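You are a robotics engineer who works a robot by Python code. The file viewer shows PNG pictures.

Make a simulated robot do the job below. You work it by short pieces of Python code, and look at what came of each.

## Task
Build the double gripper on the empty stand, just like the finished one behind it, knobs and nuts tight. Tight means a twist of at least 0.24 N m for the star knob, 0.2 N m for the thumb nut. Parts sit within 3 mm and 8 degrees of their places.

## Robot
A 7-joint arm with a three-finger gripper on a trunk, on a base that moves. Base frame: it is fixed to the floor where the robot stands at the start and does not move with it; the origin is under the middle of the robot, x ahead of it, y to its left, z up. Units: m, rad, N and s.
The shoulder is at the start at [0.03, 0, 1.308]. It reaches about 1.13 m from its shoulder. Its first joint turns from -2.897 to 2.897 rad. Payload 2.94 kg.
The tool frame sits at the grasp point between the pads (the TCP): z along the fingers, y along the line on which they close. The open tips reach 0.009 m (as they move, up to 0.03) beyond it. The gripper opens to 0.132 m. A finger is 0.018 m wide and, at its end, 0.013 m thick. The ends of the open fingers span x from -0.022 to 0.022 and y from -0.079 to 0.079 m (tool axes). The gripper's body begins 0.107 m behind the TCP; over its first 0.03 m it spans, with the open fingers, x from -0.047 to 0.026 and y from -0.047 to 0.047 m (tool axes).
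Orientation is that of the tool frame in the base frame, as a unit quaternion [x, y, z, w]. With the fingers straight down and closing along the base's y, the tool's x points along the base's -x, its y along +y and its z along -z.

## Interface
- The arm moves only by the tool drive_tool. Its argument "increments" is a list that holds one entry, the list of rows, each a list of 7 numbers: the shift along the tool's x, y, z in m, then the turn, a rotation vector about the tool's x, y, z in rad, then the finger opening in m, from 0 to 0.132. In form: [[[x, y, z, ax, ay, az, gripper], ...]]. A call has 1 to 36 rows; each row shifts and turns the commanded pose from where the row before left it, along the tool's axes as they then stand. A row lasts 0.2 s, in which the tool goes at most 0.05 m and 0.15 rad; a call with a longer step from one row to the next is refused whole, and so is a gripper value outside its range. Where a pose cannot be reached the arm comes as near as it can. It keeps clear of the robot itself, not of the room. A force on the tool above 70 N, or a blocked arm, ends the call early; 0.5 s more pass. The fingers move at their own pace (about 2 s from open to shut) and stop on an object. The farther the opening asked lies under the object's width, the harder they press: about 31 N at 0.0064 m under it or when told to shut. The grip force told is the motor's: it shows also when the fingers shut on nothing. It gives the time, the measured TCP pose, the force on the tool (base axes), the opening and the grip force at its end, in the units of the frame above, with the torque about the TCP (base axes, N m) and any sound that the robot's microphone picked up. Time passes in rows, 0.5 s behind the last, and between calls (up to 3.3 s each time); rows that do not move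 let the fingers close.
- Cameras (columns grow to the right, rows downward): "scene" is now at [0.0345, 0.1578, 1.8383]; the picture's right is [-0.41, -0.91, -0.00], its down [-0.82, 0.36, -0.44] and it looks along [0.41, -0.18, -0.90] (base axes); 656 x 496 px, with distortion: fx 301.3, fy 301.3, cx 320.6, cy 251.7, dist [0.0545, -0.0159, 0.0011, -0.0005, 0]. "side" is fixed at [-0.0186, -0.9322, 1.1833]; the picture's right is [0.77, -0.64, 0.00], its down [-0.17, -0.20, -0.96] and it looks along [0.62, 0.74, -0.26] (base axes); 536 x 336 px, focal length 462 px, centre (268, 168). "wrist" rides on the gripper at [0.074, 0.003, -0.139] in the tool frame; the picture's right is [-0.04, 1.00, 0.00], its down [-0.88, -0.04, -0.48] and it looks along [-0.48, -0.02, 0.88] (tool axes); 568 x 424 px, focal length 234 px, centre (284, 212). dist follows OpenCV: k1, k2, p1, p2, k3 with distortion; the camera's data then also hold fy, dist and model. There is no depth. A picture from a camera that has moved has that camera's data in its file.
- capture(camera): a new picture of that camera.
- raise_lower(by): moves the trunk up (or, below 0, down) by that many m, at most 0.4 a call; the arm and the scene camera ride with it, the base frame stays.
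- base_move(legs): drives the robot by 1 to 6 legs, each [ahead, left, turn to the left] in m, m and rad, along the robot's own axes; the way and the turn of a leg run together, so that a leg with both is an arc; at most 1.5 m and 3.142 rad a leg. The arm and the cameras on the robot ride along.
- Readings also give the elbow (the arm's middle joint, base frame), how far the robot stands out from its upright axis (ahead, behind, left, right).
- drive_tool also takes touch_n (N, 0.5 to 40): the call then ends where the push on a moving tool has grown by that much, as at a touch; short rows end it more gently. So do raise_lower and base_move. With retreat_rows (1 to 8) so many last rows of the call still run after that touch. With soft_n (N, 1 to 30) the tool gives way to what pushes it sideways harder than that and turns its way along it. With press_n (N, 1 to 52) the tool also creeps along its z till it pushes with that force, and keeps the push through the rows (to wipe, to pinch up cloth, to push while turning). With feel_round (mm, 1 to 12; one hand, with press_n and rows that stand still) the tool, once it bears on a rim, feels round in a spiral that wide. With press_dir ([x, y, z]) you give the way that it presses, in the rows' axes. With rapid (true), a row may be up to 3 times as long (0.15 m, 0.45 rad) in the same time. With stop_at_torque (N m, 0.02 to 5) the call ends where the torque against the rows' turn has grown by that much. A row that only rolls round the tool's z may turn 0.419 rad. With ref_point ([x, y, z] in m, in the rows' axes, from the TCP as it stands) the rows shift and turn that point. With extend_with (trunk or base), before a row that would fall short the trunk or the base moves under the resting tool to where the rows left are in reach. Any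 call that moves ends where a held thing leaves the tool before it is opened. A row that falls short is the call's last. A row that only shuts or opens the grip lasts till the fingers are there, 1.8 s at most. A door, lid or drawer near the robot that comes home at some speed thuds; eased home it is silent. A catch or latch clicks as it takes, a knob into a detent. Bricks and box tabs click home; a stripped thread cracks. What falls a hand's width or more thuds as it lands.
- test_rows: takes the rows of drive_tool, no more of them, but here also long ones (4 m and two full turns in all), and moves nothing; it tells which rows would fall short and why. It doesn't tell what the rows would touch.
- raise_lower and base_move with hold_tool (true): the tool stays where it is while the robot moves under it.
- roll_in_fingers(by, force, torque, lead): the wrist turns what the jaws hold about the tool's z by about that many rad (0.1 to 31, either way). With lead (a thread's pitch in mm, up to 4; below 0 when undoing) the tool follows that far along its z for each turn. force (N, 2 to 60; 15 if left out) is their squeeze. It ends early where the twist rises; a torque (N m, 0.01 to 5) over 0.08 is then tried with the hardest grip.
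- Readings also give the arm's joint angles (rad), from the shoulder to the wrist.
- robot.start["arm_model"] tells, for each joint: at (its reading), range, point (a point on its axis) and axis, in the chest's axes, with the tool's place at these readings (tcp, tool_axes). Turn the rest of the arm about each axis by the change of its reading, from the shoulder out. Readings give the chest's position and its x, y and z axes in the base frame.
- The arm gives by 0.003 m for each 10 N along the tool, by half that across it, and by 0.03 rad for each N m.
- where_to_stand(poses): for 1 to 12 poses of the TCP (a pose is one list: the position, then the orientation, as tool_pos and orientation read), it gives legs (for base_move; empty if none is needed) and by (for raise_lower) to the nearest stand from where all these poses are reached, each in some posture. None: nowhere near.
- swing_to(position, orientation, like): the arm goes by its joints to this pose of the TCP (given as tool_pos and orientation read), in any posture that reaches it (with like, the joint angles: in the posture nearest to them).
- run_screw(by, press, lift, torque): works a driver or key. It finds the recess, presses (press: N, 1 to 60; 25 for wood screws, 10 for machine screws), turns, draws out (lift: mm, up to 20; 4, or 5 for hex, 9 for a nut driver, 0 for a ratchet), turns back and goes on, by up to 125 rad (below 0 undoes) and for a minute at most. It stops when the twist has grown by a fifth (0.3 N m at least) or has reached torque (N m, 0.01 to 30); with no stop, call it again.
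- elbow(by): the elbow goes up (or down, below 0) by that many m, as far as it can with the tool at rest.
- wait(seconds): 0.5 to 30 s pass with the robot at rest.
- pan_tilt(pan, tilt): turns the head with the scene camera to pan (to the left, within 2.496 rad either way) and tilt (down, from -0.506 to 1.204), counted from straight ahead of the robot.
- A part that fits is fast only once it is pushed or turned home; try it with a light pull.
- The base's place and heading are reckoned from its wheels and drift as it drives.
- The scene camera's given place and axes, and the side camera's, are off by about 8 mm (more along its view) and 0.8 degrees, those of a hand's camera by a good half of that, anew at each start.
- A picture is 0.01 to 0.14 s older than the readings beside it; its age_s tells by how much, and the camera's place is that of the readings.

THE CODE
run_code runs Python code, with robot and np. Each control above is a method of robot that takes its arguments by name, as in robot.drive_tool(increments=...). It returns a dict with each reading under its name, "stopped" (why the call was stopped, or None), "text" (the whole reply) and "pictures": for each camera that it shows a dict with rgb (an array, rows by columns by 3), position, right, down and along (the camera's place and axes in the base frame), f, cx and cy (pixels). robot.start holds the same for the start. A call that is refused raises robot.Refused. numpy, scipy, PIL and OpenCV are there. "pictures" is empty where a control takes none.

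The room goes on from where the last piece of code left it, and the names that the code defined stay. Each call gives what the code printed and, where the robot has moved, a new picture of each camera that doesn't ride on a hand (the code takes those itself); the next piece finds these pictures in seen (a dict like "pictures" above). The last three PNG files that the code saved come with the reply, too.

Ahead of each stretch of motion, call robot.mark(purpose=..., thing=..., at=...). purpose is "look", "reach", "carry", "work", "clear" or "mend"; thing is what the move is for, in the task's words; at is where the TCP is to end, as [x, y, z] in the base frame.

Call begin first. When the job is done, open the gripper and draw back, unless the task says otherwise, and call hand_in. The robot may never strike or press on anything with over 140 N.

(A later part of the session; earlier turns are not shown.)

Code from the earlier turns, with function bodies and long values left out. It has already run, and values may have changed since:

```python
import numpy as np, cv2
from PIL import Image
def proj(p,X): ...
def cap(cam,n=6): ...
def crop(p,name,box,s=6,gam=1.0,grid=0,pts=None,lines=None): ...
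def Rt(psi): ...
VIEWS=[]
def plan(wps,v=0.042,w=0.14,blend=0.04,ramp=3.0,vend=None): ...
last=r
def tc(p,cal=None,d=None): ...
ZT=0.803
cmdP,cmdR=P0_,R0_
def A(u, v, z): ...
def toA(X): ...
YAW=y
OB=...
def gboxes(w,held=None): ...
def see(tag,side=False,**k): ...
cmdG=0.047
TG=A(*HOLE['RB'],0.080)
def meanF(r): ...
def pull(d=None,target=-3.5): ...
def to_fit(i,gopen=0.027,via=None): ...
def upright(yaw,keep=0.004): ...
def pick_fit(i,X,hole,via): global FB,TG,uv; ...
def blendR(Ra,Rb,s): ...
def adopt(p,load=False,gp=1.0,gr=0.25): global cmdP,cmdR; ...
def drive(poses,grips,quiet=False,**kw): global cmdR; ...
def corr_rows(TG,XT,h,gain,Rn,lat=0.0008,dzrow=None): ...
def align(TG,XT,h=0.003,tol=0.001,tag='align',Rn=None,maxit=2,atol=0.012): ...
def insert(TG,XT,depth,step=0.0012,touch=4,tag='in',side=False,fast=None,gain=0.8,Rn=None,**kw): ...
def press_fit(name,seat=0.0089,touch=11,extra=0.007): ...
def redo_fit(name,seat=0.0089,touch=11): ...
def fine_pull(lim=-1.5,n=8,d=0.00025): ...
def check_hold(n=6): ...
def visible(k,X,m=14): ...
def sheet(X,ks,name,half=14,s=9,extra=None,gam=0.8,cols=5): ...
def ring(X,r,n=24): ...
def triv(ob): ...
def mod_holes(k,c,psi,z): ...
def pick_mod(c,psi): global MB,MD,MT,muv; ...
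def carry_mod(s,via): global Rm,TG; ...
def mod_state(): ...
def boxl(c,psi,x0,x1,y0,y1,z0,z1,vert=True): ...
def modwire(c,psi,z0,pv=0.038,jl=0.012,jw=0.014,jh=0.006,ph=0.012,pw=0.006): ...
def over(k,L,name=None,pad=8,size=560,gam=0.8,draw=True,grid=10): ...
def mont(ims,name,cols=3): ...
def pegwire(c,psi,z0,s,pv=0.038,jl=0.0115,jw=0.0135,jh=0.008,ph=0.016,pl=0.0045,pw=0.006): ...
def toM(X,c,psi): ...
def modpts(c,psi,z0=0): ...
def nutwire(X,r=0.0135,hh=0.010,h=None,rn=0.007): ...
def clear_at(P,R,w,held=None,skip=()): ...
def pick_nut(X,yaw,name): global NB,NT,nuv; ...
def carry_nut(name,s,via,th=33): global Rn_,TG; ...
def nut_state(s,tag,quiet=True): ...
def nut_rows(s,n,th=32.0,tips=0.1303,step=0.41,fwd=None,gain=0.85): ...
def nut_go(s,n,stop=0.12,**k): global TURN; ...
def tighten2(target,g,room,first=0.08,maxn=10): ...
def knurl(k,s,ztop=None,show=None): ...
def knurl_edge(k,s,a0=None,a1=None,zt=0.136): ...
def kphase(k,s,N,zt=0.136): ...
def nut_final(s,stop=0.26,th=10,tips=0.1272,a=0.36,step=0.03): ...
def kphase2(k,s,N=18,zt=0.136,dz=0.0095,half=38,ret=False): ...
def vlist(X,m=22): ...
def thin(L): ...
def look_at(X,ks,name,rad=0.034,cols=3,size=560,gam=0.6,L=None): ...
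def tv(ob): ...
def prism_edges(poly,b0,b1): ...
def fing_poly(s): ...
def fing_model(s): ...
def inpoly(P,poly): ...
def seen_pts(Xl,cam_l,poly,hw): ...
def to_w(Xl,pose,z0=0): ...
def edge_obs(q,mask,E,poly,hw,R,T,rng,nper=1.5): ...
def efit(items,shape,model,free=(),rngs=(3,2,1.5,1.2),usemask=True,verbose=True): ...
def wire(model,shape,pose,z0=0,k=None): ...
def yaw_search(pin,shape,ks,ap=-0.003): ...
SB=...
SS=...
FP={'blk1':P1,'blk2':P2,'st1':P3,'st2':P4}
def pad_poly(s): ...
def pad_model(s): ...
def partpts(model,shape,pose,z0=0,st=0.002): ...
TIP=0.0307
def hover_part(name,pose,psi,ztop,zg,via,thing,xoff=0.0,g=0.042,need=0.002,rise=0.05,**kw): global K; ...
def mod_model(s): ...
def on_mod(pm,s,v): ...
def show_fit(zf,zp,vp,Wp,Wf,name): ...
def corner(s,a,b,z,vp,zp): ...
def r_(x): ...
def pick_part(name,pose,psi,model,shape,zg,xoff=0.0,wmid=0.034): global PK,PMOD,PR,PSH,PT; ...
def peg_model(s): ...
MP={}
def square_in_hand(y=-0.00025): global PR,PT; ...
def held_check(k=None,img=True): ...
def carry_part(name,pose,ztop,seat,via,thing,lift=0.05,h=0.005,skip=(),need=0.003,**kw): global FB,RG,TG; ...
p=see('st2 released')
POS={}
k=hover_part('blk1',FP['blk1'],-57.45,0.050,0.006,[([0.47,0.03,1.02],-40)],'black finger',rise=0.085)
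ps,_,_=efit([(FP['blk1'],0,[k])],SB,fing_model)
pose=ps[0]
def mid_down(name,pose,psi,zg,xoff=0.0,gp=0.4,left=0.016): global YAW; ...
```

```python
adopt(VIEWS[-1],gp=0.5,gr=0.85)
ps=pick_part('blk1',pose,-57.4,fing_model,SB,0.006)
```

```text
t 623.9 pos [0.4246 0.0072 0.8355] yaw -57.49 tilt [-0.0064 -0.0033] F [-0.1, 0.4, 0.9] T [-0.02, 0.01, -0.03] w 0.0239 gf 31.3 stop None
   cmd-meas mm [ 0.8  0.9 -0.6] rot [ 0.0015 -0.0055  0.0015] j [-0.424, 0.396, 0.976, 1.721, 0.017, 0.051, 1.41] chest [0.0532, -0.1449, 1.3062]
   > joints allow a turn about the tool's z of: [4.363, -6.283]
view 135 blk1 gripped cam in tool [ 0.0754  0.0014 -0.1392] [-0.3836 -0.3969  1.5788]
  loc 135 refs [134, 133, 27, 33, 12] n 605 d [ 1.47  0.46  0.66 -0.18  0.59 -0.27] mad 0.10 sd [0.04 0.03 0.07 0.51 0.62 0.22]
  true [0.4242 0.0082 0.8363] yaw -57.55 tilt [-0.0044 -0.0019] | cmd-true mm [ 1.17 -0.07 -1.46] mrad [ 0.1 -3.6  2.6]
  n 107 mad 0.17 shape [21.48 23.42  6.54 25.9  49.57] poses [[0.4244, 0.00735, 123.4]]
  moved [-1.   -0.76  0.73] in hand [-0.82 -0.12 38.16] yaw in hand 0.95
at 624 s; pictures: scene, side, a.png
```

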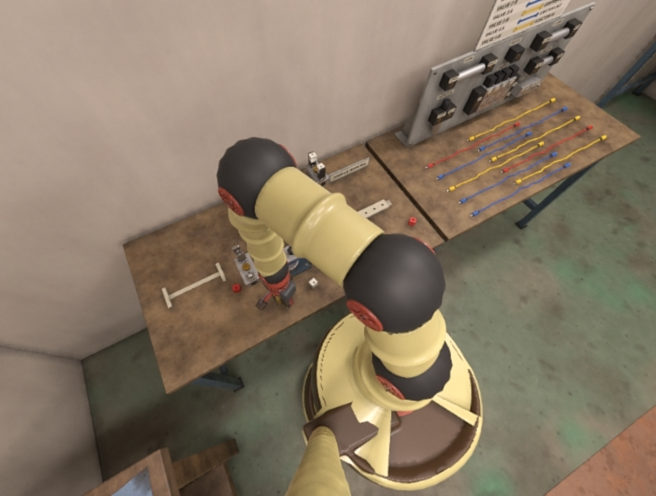

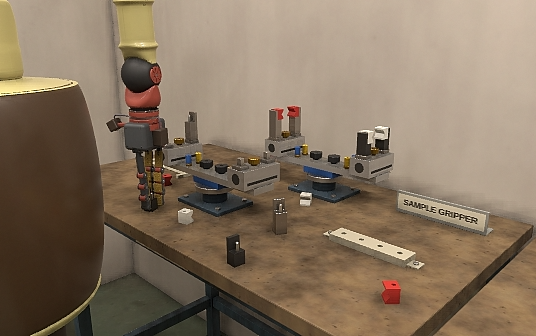

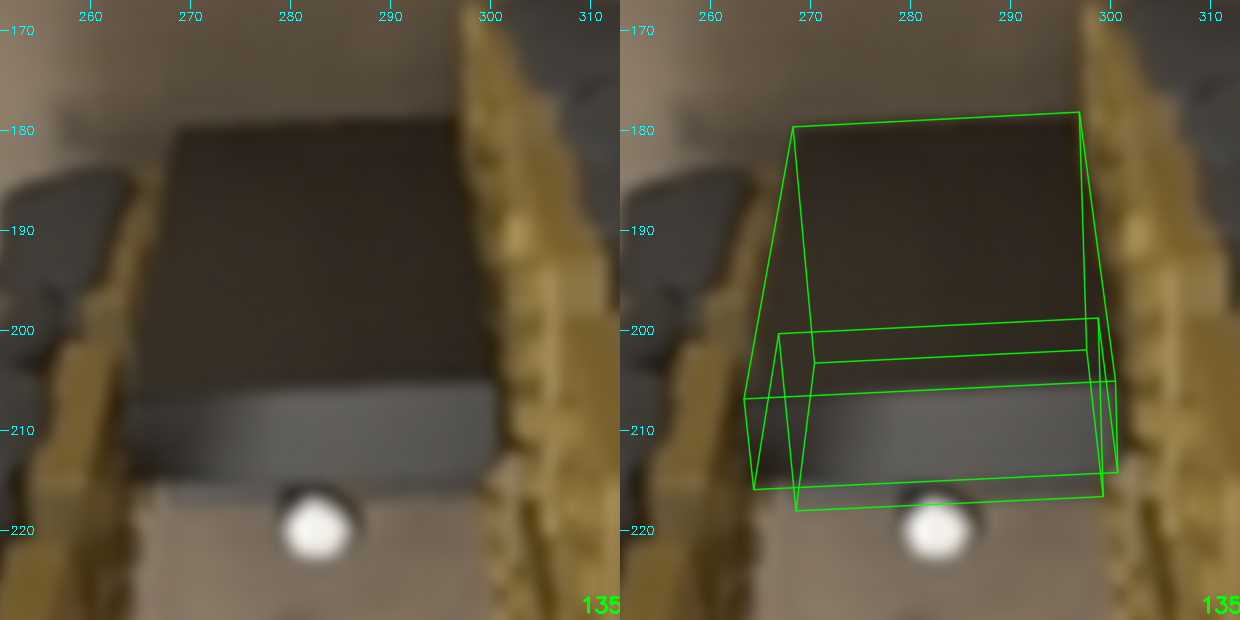

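```python
square_in_hand()
carry_part('blk1',on_mod(MP['R'],-1,0.038),0.142,0.014,[([0.475,-0.09,1.015],-18)],'black finger',lift=0.07)
```

```text
rows 21 clear [('modRon', 5.0, 20), ('nutRon', 18.3, 20), ('stand', 40.5, 0), ('modLon', 42.2, 0), ('beam', 52.0, 0)]
t 628.5 pos [ 0.5329 -0.1904  0.9817] yaw 5.16 tilt [-0.002  -0.0001] F [0.9, -0.9, -0.9] T [-0.03, 0.0, 0.03] w 0.0239 gf 31.0 stop None
   cmd-meas mm [0.4 1.  1.6] rot [ 0.     -0.0011 -0.0045] j [0.091, 0.22, 0.747, 1.784, -0.002, 0.389, -0.18] chest [0.0533, -0.1484, 1.3072]
   > joints allow a turn about the tool's z of: [3.142, -2.793]
view 136 blk1 pre cam in tool [ 0.0727  0.0048 -0.1392] [-0.3809 -0.4005  1.578 ]
  loc 136 refs [35, 103, 76, 105, 114] n 4827 d [-0.42 -0.4   0.19  0.61  0.37 -0.49] mad 0.07 sd [0.01 0.01 0.01 0.02 0.04 0.02]
  true [ 0.5337 -0.1891  0.9821] yaw 5.07 tilt [-0.0018 -0.0004] | cmd-true mm [-0.4  -0.34  1.25] mrad [ 0.3 -0.9 -2.9]
  part - target mm [0.37 0.32 3.75]
  slip in hand mm [ 0.15 -0.04] yaw 0.46 | part yaw 0.23 tilt [0.0009 0.0003] bottom [-135.95  -38.12  145.75]
at 629 s; pictures: scene, side, a.png
```

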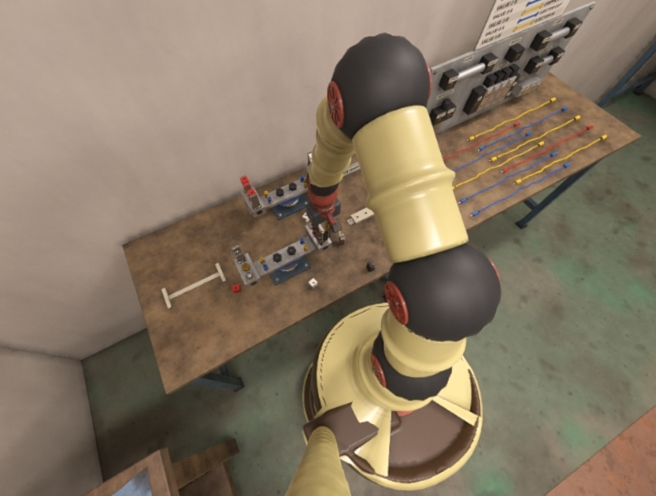

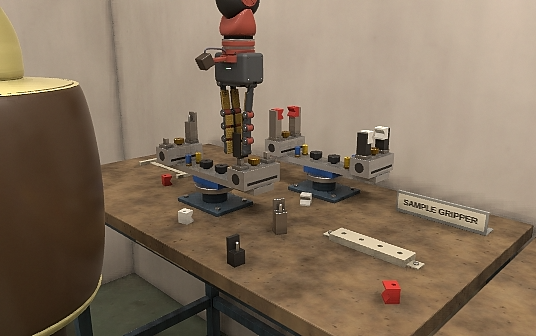

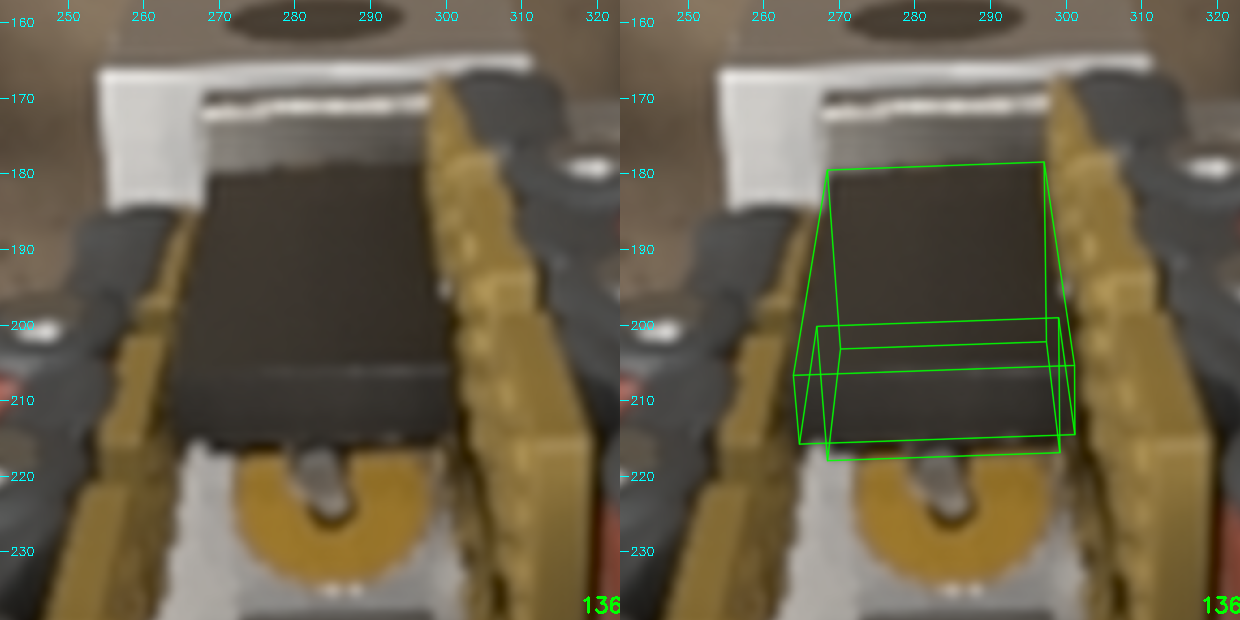

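```python
def press_part(name,thing,seat,touch=11,extra=0.007,gain=0.6,**kw):
    robot.mark(purpose='work',thing=thing,at=(TG-[0,0,seat]-cmdR@PT).tolist())
    p,e=insert(TG,PT,seat+extra,touch=touch,tag=name+' in',gain=gain,**kw); held_check(); print('  sound',[l for l in last['text'].split('\n') if 'heard' in l or 'sound' in l]); return e
e=press_part('blk1','black finger',0.014,soft_n=1.5)
```

```text
t 633.0 pos [ 0.5337 -0.1907  0.9636] yaw 5.16 tilt [-0.0041  0.0018] F [-1.7, 0.2, 0.3] T [0.03, 0.02, -0.05] w 0.0239 gf 30.7 stop stopped in row 21: the force on the tool changed by as much as was asked; the commanded pose now lies on the row's line, as far along as the tool got
   cmd-meas mm [-0.3  1.4 -6.5] rot [-0.002  -0.003  -0.0037] j [0.093, 0.253, 0.763, 1.763, -0.002, 0.361, -0.18] chest [0.053, -0.1483, 1.3071]
   > joints allow a turn about the tool's z of: [3.142, -2.793]
   > stopped in row 21: the force on the tool changed by as much as was asked; the commanded pose now lies on the row's line, as far along as the tool got
view 137 blk1 in cam in tool [ 0.0722  0.0046 -0.1398] [-0.3814 -0.3999  1.578 ]
  loc 137 refs [136, 79, 35, 103, 76] n 5537 d [-1.59 -0.3  -0.02 -1.92 -0.3  -1.02] mad 0.06 sd [0.01 0.01 0.01 0.02 0.04 0.02]
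  true [ 0.5339 -0.1894  0.9644] yaw 5.05 tilt [-0.0033 -0.0004] | cmd-true mm [-0.19 -1.32 -0.82] mrad [ 0.6 -1.6 -1.1]
  part - target mm [  0.54   0.   -13.91]
  slip in hand mm [ 0.16 -0.08] yaw 0.27 | part yaw 0.21 tilt [0.0024 0.0003] bottom [-136.29  -37.98  128.09]
  sound []
at 633 s; pictures: scene, side, a.png
```

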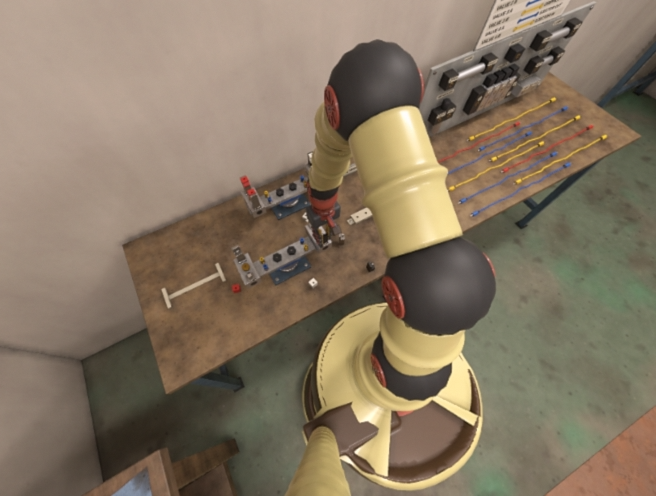

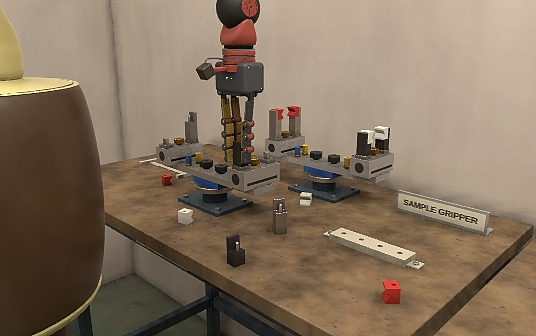

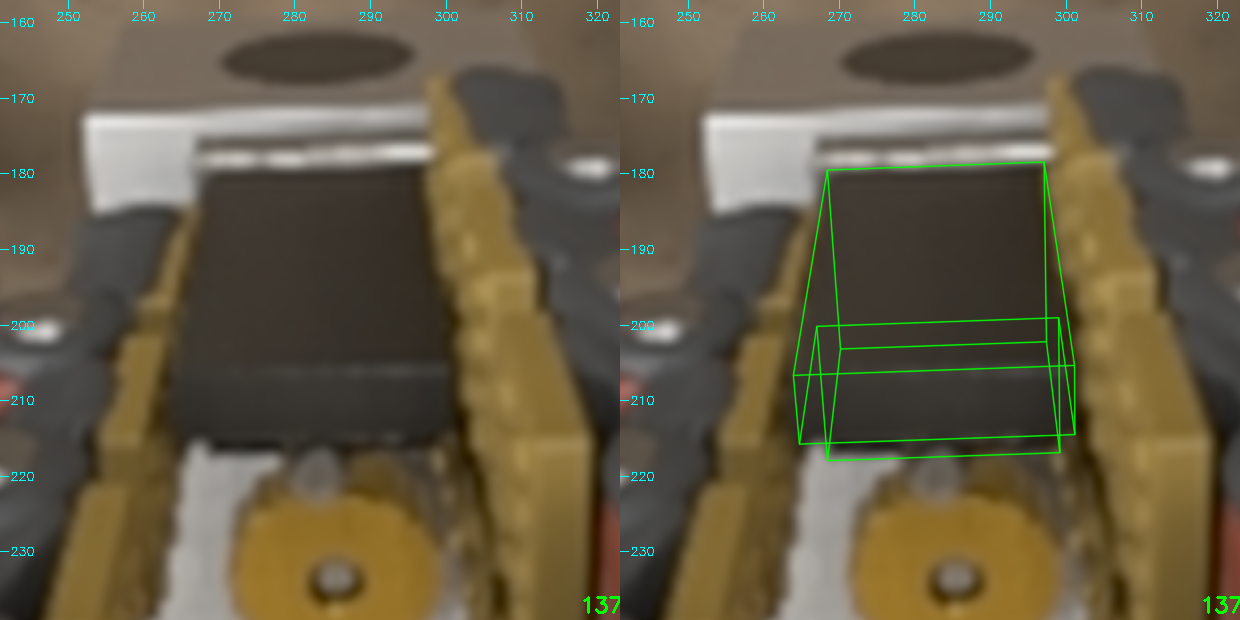

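```python
def release(key,thing,pose,model,shape,z0,g=0.038):
    adopt(VIEWS[-1],True,gr=0.8)
    robot.mark(purpose='clear',thing=thing,at=(cmdP+[0,0,0.07]).tolist())
    drive([(cmdP,cmdR)],g,quiet=True)
    p=see(key+' released'); k=len(VIEWS)-1; adopt(p,gr=0.6)
    ps,_,_=efit([(pose,z0,[k])],shape,model,rngs=(2,1.5,1.2)); POS[key]=ps[0]; print('  placed',(toA(np.r_[ps[0][:2],ZT])*1e3).round(2)[:2],'off',((ps[0]-pose)*[1e3,1e3,1]).round(2))
    OB['on'+key]=partpts(model,shape,ps[0],z0); over(k,wire(model,shape,ps[0],z0),'b.png',size=600,pad=22)
release('RF','black finger',on_mod(MP['R'],-1,0.038),fing_model,SB,0.128)
k=hover_part('blk2',FP['blk2'],90.6,0.050,0.006,[([0.45,-0.29,1.01],65)],'black finger',rise=0.08)
ps,_,_=efit([(FP['blk2'],0,[k])],SB,fing_model); print((ps[0]-FP['blk2'])*[1e3,1e3,1]); pose=ps[0]
over(k,wire(fing_model,SB,pose),'a.png',size=700,pad=22)
```

```text
view 138 RF released cam in tool [ 0.0722  0.004  -0.1399] [-0.384  -0.3966  1.5769]
  loc 138 refs [137, 136, 79, 76, 35] n 5946 d [-1.63 -0.26 -0.04 -1.88 -0.44 -1.  ] mad 0.05 sd [0.01 0.01 0.01 0.02 0.03 0.01]
  true [ 0.5337 -0.1893  0.964 ] yaw 5.05 tilt [-0.0035 -0.001 ] | cmd-true mm [ 0.45 -0.07  0.37] mrad [ 0.1 -1.   1. ]
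  n 95 mad 0.28 shape [21.48 23.42  6.54 25.9  49.57] poses [[0.53448, -0.18955, 183.79]]
  placed [-136.32  -38.1 ] off [ 0.42 -0.04 -1.11]
  rows 18 clear [('onRF', 6.8, 0), ('modRon', 10.1, 0), ('blk2', 11.4, 17), ('nutRon', 12.5, 0), ('fRF', 35.7, 0)]
t 638.3 pos [ 0.4183 -0.3286  0.8857] yaw 90.73 tilt [0.0014 0.0014] F [-0.7, 0.1, 0.5] T [0.03, 0.0, 0.0] w 0.0421 gf 0.1 stop None
   cmd-meas mm [-1.3  0.   0.2] rot [-0.0014  0.0014 -0.0022] j [0.489, 0.305, 0.909, 1.81, 0.031, 0.115, -2.103] chest [0.0537, -0.1506, 1.3067]
   > joints allow a turn about the tool's z of: [5.061, -3.665]
view 139 over blk2 cam in tool [ 0.0726  0.0019 -0.1379] [-0.3825 -0.4028  1.5775]
  loc 139 refs [87, 137, 47, 106, 138] n 1252 d [-0.38 -1.11  0.19 -0.95  2.53 -0.66] mad 0.08 sd [0.02 0.02 0.03 0.17 0.13 0.09]
  true [ 0.4193 -0.3279  0.885 ] yaw 90.63 tilt [0.0004 0.0035] | cmd-true mm [-2.3  -0.73  0.83] mrad [-3.5  0.4 -0.5]
  n 119 mad 0.17 shape [21.48 23.42  6.54 25.9  49.57] poses [[0.41702, -0.32845, 90.47]]
[ 0.06040561  0.14467388 -0.16942355]
at 638 s; pictures: scene, side, b.png, a.png
```

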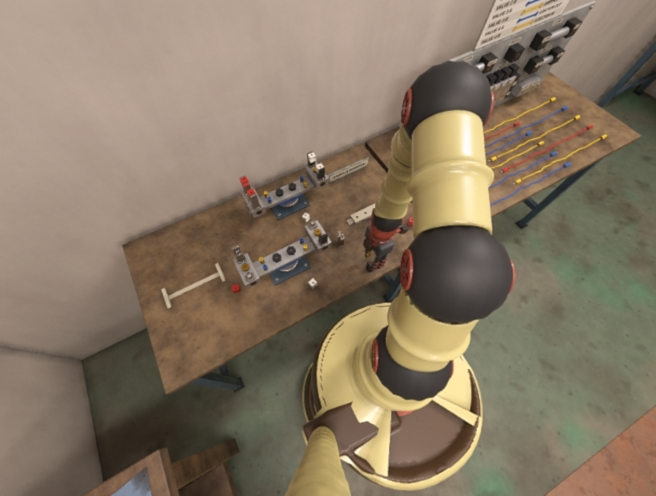

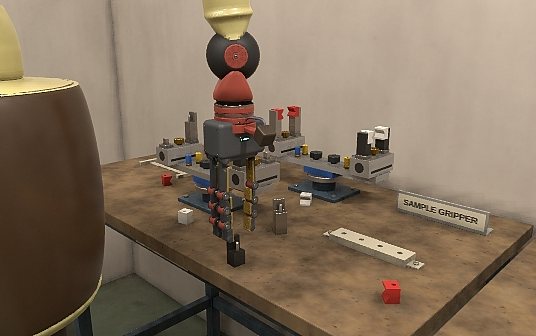

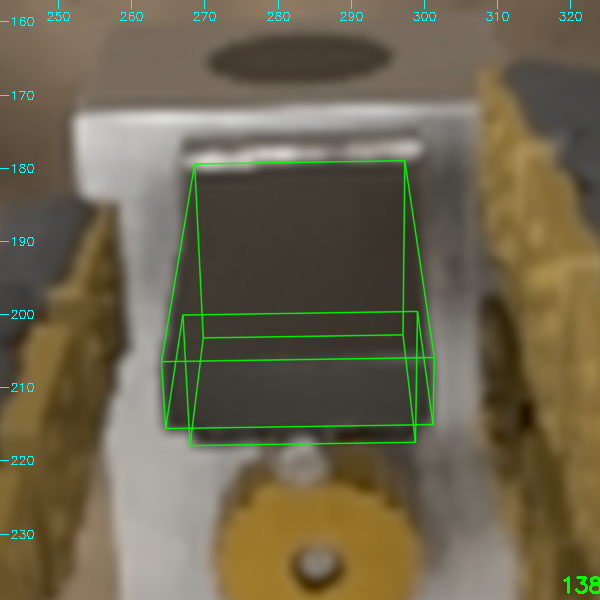

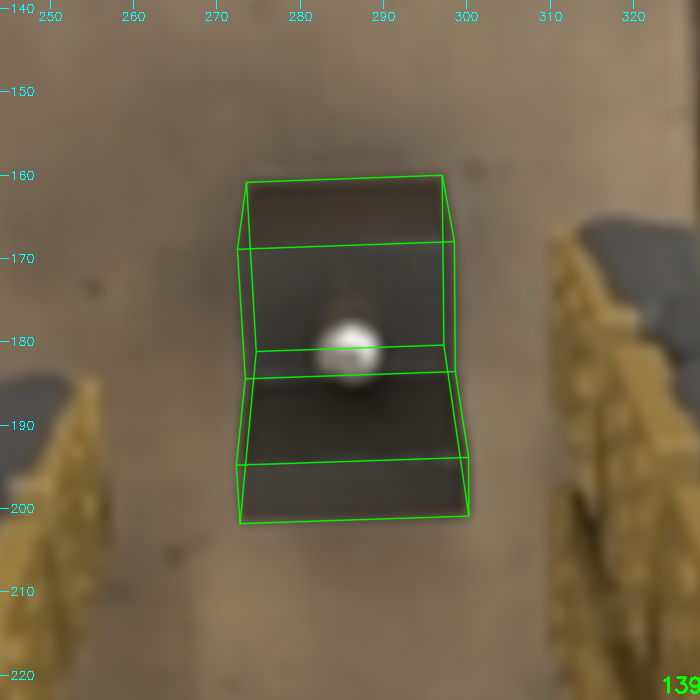

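```python
ps=pick_part('blk2',pose,90.5,fing_model,SB,0.007)
```

```text
t 640.6 pos [ 0.4156 -0.3296  0.8354] yaw 90.65 tilt [0.0014 0.0014] F [-0.1, 0.1, 0.1] T [0.02, -0.03, 0.05] w 0.024 gf 30.8 stop None
   cmd-meas mm [1.4 1.2 0.5] rot [-0.0005  0.0013 -0.0026] j [0.494, 0.405, 0.965, 1.723, 0.066, 0.044, -2.143] chest [0.0539, -0.1506, 1.3067]
   > joints allow a turn about the tool's z of: [6.283, -3.665]
view 140 blk2 gripped cam in tool [ 0.0733  0.0035 -0.1409] [-0.3808 -0.4003  1.5778]
  loc 140 refs [139, 60, 86, 89, 137] n 1028 d [ 0.39  0.33 -0.7  -0.07  0.26  0.1 ] mad 0.07 sd [0.02 0.02 0.04 0.24 0.19 0.13]
  true [ 0.4156 -0.3285  0.8366] yaw 90.61 tilt [0.0021 0.0017] | cmd-true mm [ 1.37  0.05 -0.77] mrad [-0.9  2.  -1.9]
  n 150 mad 0.20 shape [21.48 23.42  6.54 25.9  49.57] poses [[0.41593, -0.32847, 91.11]]
  moved [-1.09 -0.03  0.64] in hand [ 0.05 -0.2  38.47] yaw in hand 0.50
at 641 s; pictures: scene, side, a.png
```

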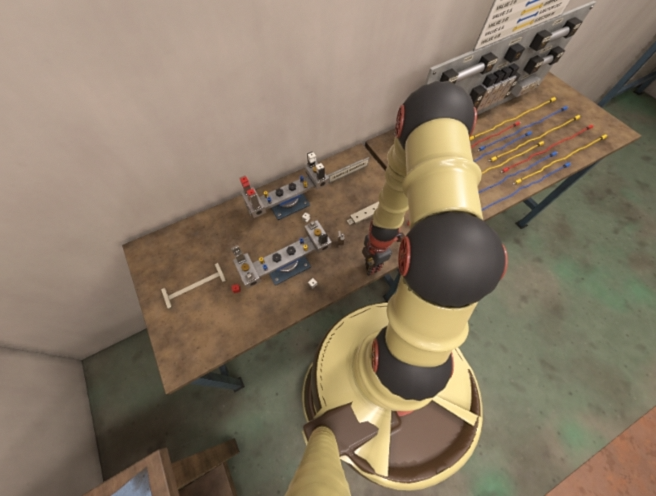

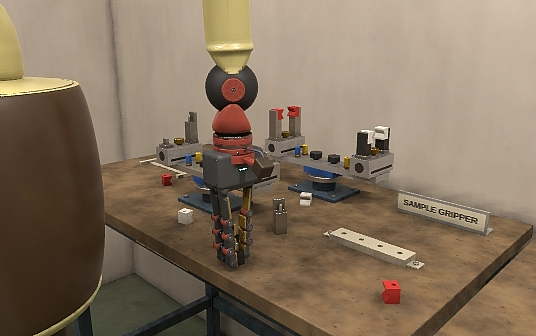

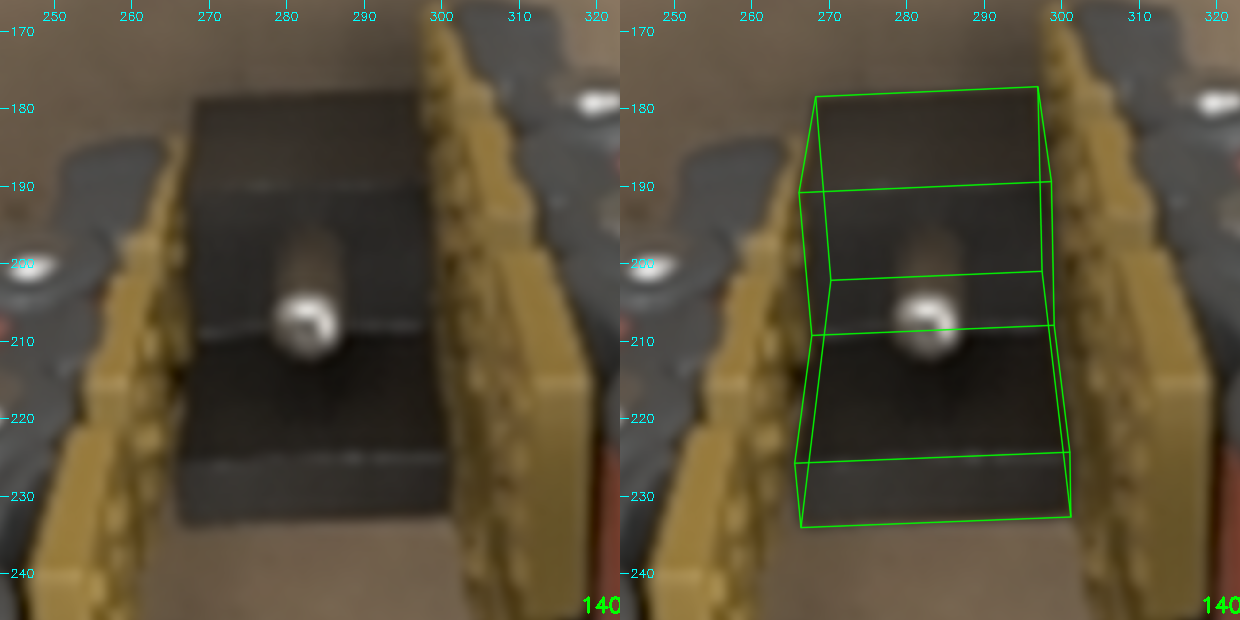

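```python
square_in_hand()
carry_part('blk2',on_mod(MP['R'],1,0.038),0.142,0.014,[([0.53,-0.28,1.02],35)],'black finger',lift=0.07)
```

```text
rows 23 clear [('modRon', 5.0, 22), ('nutRon', 17.7, 22), ('onRF', 22.4, 12), ('fRB', 55.7, 22), ('fRF', 62.3, 22)]
t 646.1 pos [ 0.6091 -0.1841  0.984 ] yaw 5.16 tilt [ 0.0021 -0.0019] F [0.1, 0.2, -0.3] T [-0.01, 0.0, -0.03] w 0.024 gf 31.1 stop None
   cmd-meas mm [ 0.6  1.3 -0.4] rot [ 0.0021  0.0004 -0.0044] j [0.066, 0.347, 0.682, 1.607, 0.002, 0.497, -0.159] chest [0.0553, -0.1481, 1.3065]
   > joints allow a turn about the tool's z of: [3.142, -2.793]
view 141 blk2 pre cam in tool [ 0.0737  0.0039 -0.1391] [-0.3832 -0.3976  1.5782]
  loc 141 refs [79, 103, 3, 77, 29] n 4154 d [-0.03  0.65  0.03  0.13 -0.28  0.58] mad 0.06 sd [0.01 0.01 0.01 0.02 0.05 0.02]
  true [ 0.6093 -0.1823  0.9842] yaw 5.17 tilt [0.0024 0.0004] | cmd-true mm [ 0.41 -0.52 -0.55] mrad [-0.3  0.7 -4.6]
  part - target mm [-0.38  0.53  5.55]
  slip in hand mm [0.08 0.2 ] yaw 0.30 | part yaw 0.33 tilt [-0.0007 -0.0003] bottom [-135.6    37.15  147.55]
at 646 s; pictures: scene, side, a.png
```

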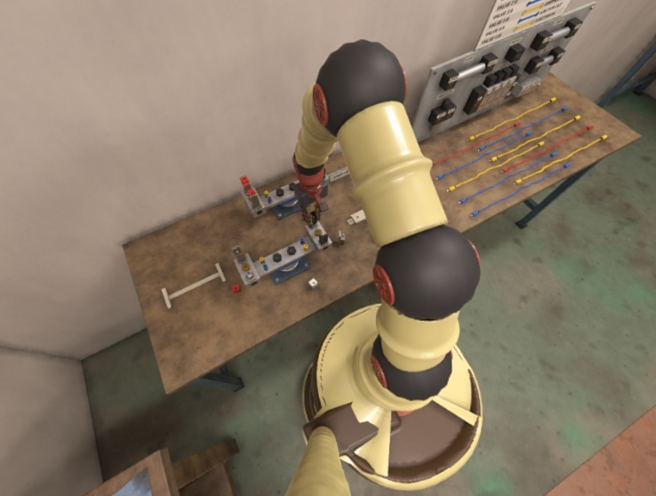

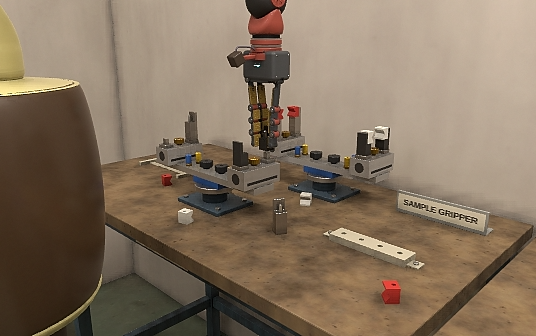

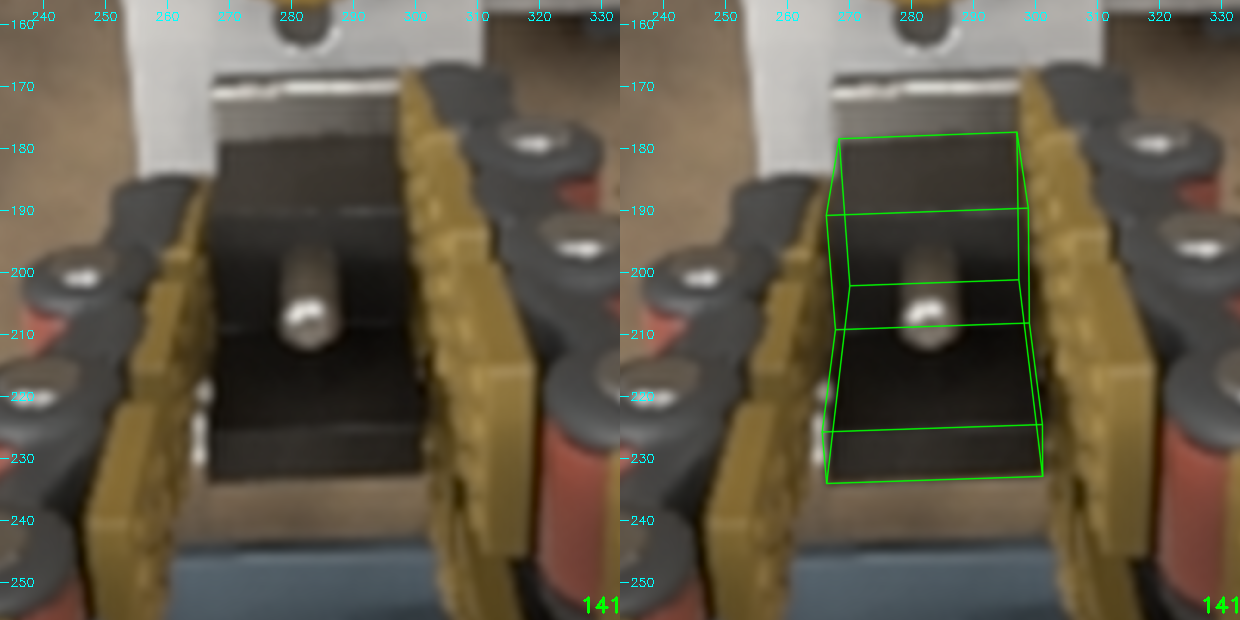

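```python
e=press_part('blk2','black finger',0.014,soft_n=1.5)
for psi in(-112.5,):
    for z in(0.020,0.030): print(psi,z,clear_at(np.r_[FP['st1'][:2],ZT+z+TIP],Rt(psi),0.042,skip=('st1',)))
```

```text
t 651.0 pos [ 0.6113 -0.1831  0.964 ] yaw 5.16 tilt [ 0.0001 -0.002 ] F [-1.2, 0.5, -0.4] T [0.0, -0.01, 0.01] w 0.024 gf 30.9 stop stopped in row 22: the force on the tool changed by as much as was asked; the commanded pose now lies on the row's line, as far along as the tool got
   cmd-meas mm [-1.7  0.5 -7.2] rot [ 0.0022 -0.0018 -0.0033] j [0.066, 0.384, 0.695, 1.587, 0.002, 0.471, -0.159] chest [0.0553, -0.1481, 1.3064]
   > joints allow a turn about the tool's z of: [3.142, -2.793]
   > stopped in row 22: the force on the tool changed by as much as was asked; the commanded pose now lies on the row's line, as far along as the tool got
view 142 blk2 in cam in tool [ 0.0754  0.0038 -0.1401] [-0.3844 -0.3962  1.5783]
  loc 142 refs [141, 79, 78, 3, 29] n 4135 d [ 0.52 -0.59 -0.46 -1.42 -0.75  0.06] mad 0.06 sd [0.01 0.01 0.01 0.02 0.05 0.02]
  true [ 0.6103 -0.1825  0.9646] yaw 5.15 tilt [0.0006 0.0004] | cmd-true mm [ 1.02 -0.62 -0.64] mrad [-0.6 -0.9 -2.6]
  part - target mm [  0.49   0.32 -14.  ]
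  slip in hand mm [0.14 0.14] yaw 0.68 | part yaw 0.31 tilt [ 0.0011 -0.0002] bottom [-135.89   38.    128.  ]
  sound []
-112.5 0.02 [('onRF', 18.5), ('modRon', 29.0), ('beam', 36.3)]
-112.5 0.03 [('onRF', 18.5), ('modRon', 33.6), ('beam', 36.3)]
at 651 s; pictures: scene, side, a.png
```

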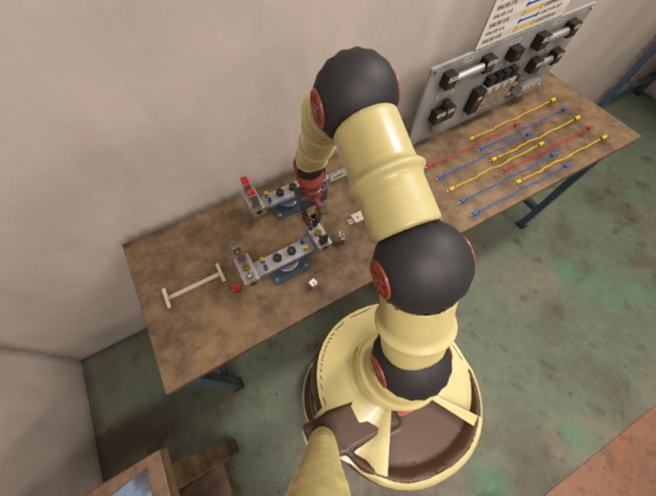

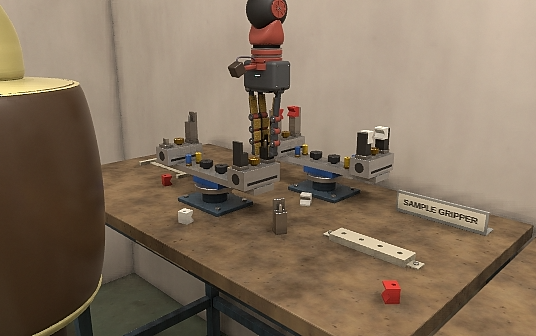

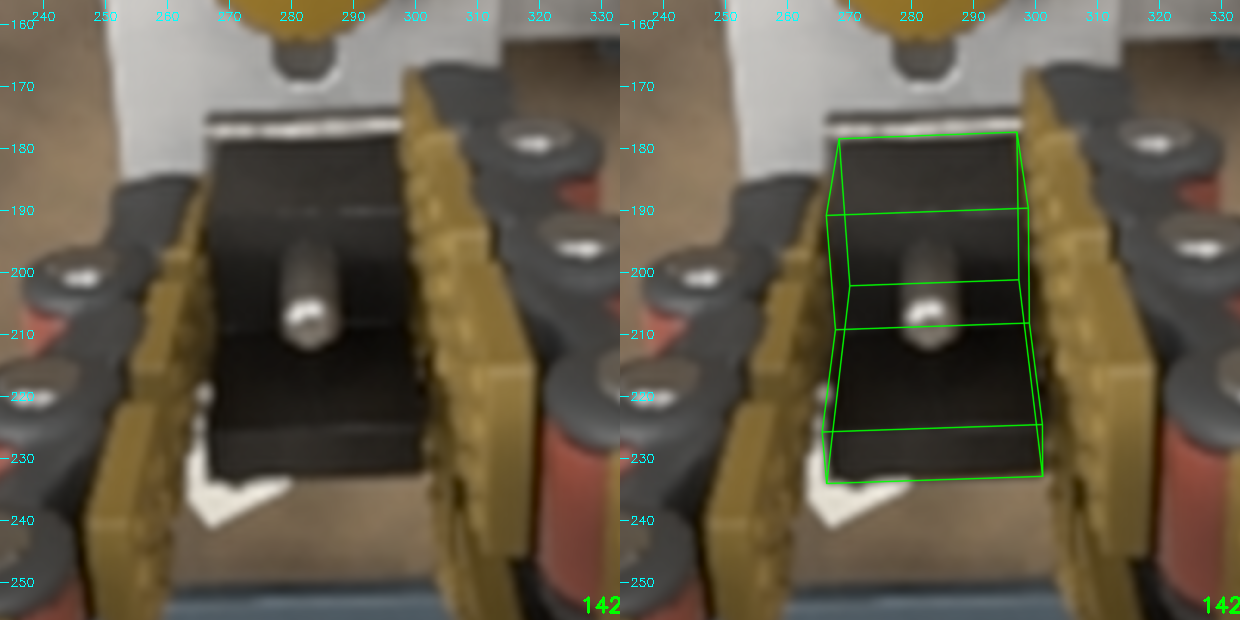

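```python
ps_=cap('side',16); q=tc(VIEWS[-1])
def boxedges(lo,hi):
    c=lambda i,j,k:np.array([(lo,hi)[i][0],(lo,hi)[j][1],(lo,hi)[k][2]])
    return [np.array([c(*a),c(*b)]) for a in np.ndindex(2,2,2) for b in np.ndindex(2,2,2) if sum(abs(np.array(a)-b))==1 and a<b]
ref=[(A(0.028,0,0.099),None)]
W=[e@q['R'].T+q['P'] for b in gboxes(0.024)[6:] for e in boxedges(*b)]+wire(fing_model,SB,POS['RF'],0.128)+wire(fing_model,SS,FP['st1'])+wire(mod_model,[0],MP['R'],0.08)
# shift the side camera's picture so that known parts fit
L=[proj(ps_,w) for w in W]
im=[crop(ps_,None,(205,30,315,245),5,0.7,10,lines=l) for l in(None,L)]; Image.fromarray(np.hstack(im)).save('a.png')
print(proj(ps_,q['position']))
```

```text
[[239.32981796  81.69185401]]
at 651 s; pictures: a.png
```

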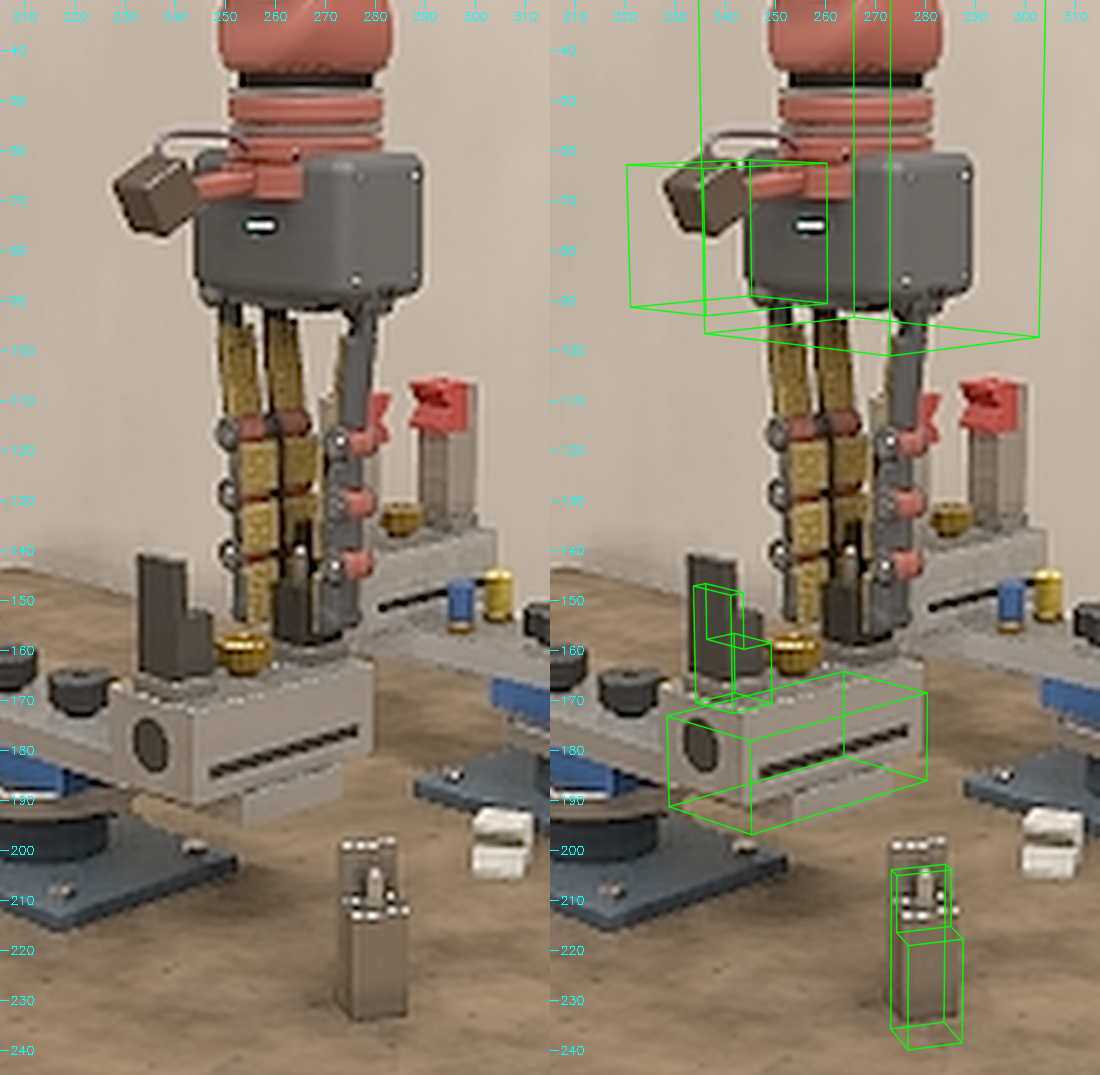

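```python
release('RB','black finger',on_mod(MP['R'],1,0.038),fing_model,SB,0.128)
print(clear_at(np.r_[FP['st1'][:2],ZT+0.031+TIP],Rt(-112.5),0.042,skip=('st1',)))
k=hover_part('st1',FP['st1'],-112.5,0.070,0.031,[([0.575,-0.265,1.03],-75)],'steel finger',rise=0.08)
ps,_,_=efit([(FP['st1'],0,[k])],SS,fing_model); print((ps[0]-FP['st1'])*[1e3,1e3,1]); pose=ps[0]
over(k,wire(fing_model,SS,pose),'a.png',size=700,pad=22)
```

```text
view 143 RB released cam in tool [ 0.0734  0.0034 -0.1389] [-0.3851 -0.3976  1.578 ]
  loc 143 refs [142, 141, 78, 79, 103] n 5785 d [0.18 0.11 0.54 0.24 0.81 0.08] mad 0.06 sd [0.01 0.01 0.01 0.02 0.04 0.02]
  true [ 0.61   -0.1824  0.964 ] yaw 5.16 tilt [ 0.0005 -0.0003] | cmd-true mm [ 0.42 -0.15  0.73] mrad [ 0.5 -0.  -0.8]
  n 132 mad 0.24 shape [21.48 23.42  6.54 25.9  49.57] poses [[0.61016, -0.18246, 6.4]]
  placed [-135.64   37.91] off [0.38 0.56 1.5 ]
[('onRB', 9.1), ('onRF', 18.5), ('modRon', 33.6)]
  rows 21 clear [('onRB', 7.0, 0), ('modRon', 10.1, 0), ('st1', 11.5, 20), ('nutRon', 11.9, 0), ('fRB', 35.9, 0)]
t 656.5 pos [ 0.5655 -0.281   0.9064] yaw -112.27 tilt [0. 0.] F [-1.0, -0.2, -1.0] T [0.06, 0.05, -0.02] w 0.0422 gf 0.1 stop None
   cmd-meas mm [-1.5  2.8 -0.5] rot [ 0.     0.    -0.004] j [0.265, 0.438, 0.763, 1.592, 0.003, 0.346, 1.691] chest [0.054, -0.15, 1.3076]
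   > joints allow a turn about the tool's z of: [1.222, -4.712]
view 144 over st1 cam in tool [ 0.0761  0.0033 -0.1407] [-0.3825 -0.3998  1.5787]
  loc 144 refs [3, 89, 137, 106, 136] n 1882 d [-0.69 -0.04 -0.68  0.34  0.24 -0.49] mad 0.08 sd [0.02 0.02 0.02 0.1  0.1  0.06]
  true [ 0.5658 -0.2793  0.9075] yaw -112.38 tilt [-0.0001 -0.0009] | cmd-true mm [-1.86  1.11 -1.64] mrad [ 0.9 -0.1 -2.1]
  n 87 mad 0.17 shape [22.01 23.26  7.19 45.05 69.48] poses [[0.56395, -0.27808, 67.86]]
[0.00144291 0.12218625 0.36664256]
at 657 s; pictures: scene, side, b.png, a.png
```

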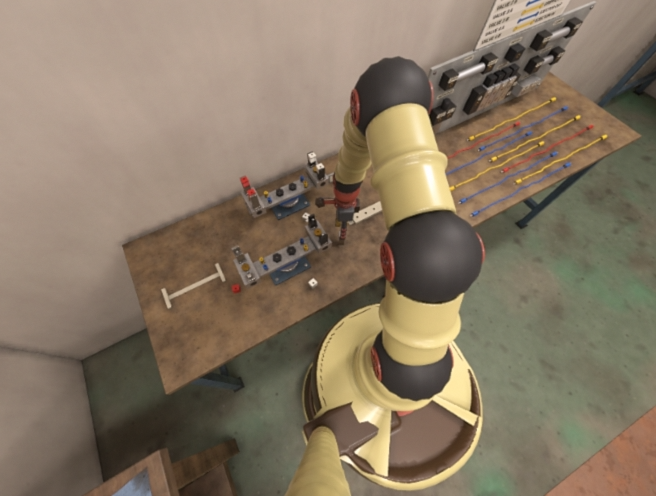

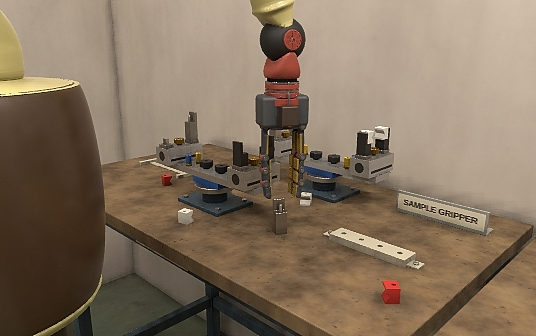

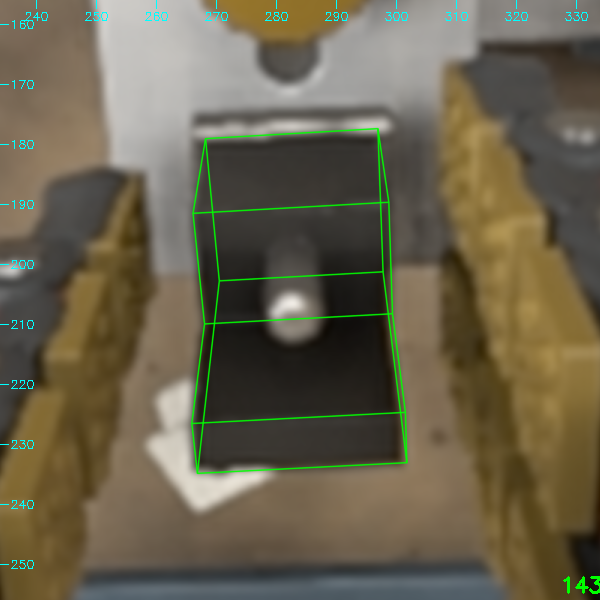

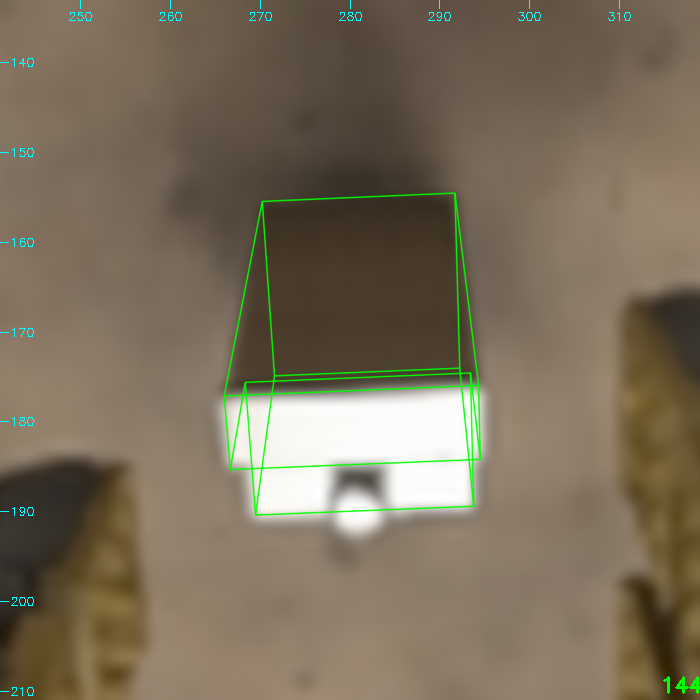

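```python
ps=pick_part('st1',pose,-112.3,fing_model,SS,0.030)
```

```text
t 659.3 pos [ 0.5634 -0.2804  0.8572] yaw -112.33 tilt [ 0.0022 -0.0033] F [0.2, -0.9, 1.2] T [-0.06, 0.01, 0.02] w 0.0239 gf 30.7 stop None
   cmd-meas mm [0.6 2.3 1.7] rot [0.0031 0.0023 0.0006] j [0.264, 0.536, 0.792, 1.531, -0.003, 0.274, 1.7] chest [0.0541, -0.1501, 1.3076]
   > joints allow a turn about the tool's z of: [1.222, -4.712]
view 145 st1 gripped cam in tool [ 0.0756  0.0031 -0.1404] [-0.3824 -0.4001  1.5777]
  loc 145 refs [144, 3, 7, 89, 137] n 1537 d [-0.12  0.3  -1.22  0.64 -1.63 -0.06] mad 0.06 sd [0.02 0.02 0.02 0.11 0.16 0.08]
  true [ 0.5639 -0.2788  0.8574] yaw -112.37 tilt [ 0.0035 -0.0039] | cmd-true mm [0.05 0.73 1.44] mrad [3.7 3.5 1.2]
  n 96 mad 0.17 shape [22.01 23.26  7.19 45.05 69.48] poses [[0.56406, -0.27833, 67.9]]
  moved [ 0.11 -0.25  0.04] in hand [ 0.64 -0.32 59.26] yaw in hand 0.27
at 659 s; pictures: scene, side, a.png
```

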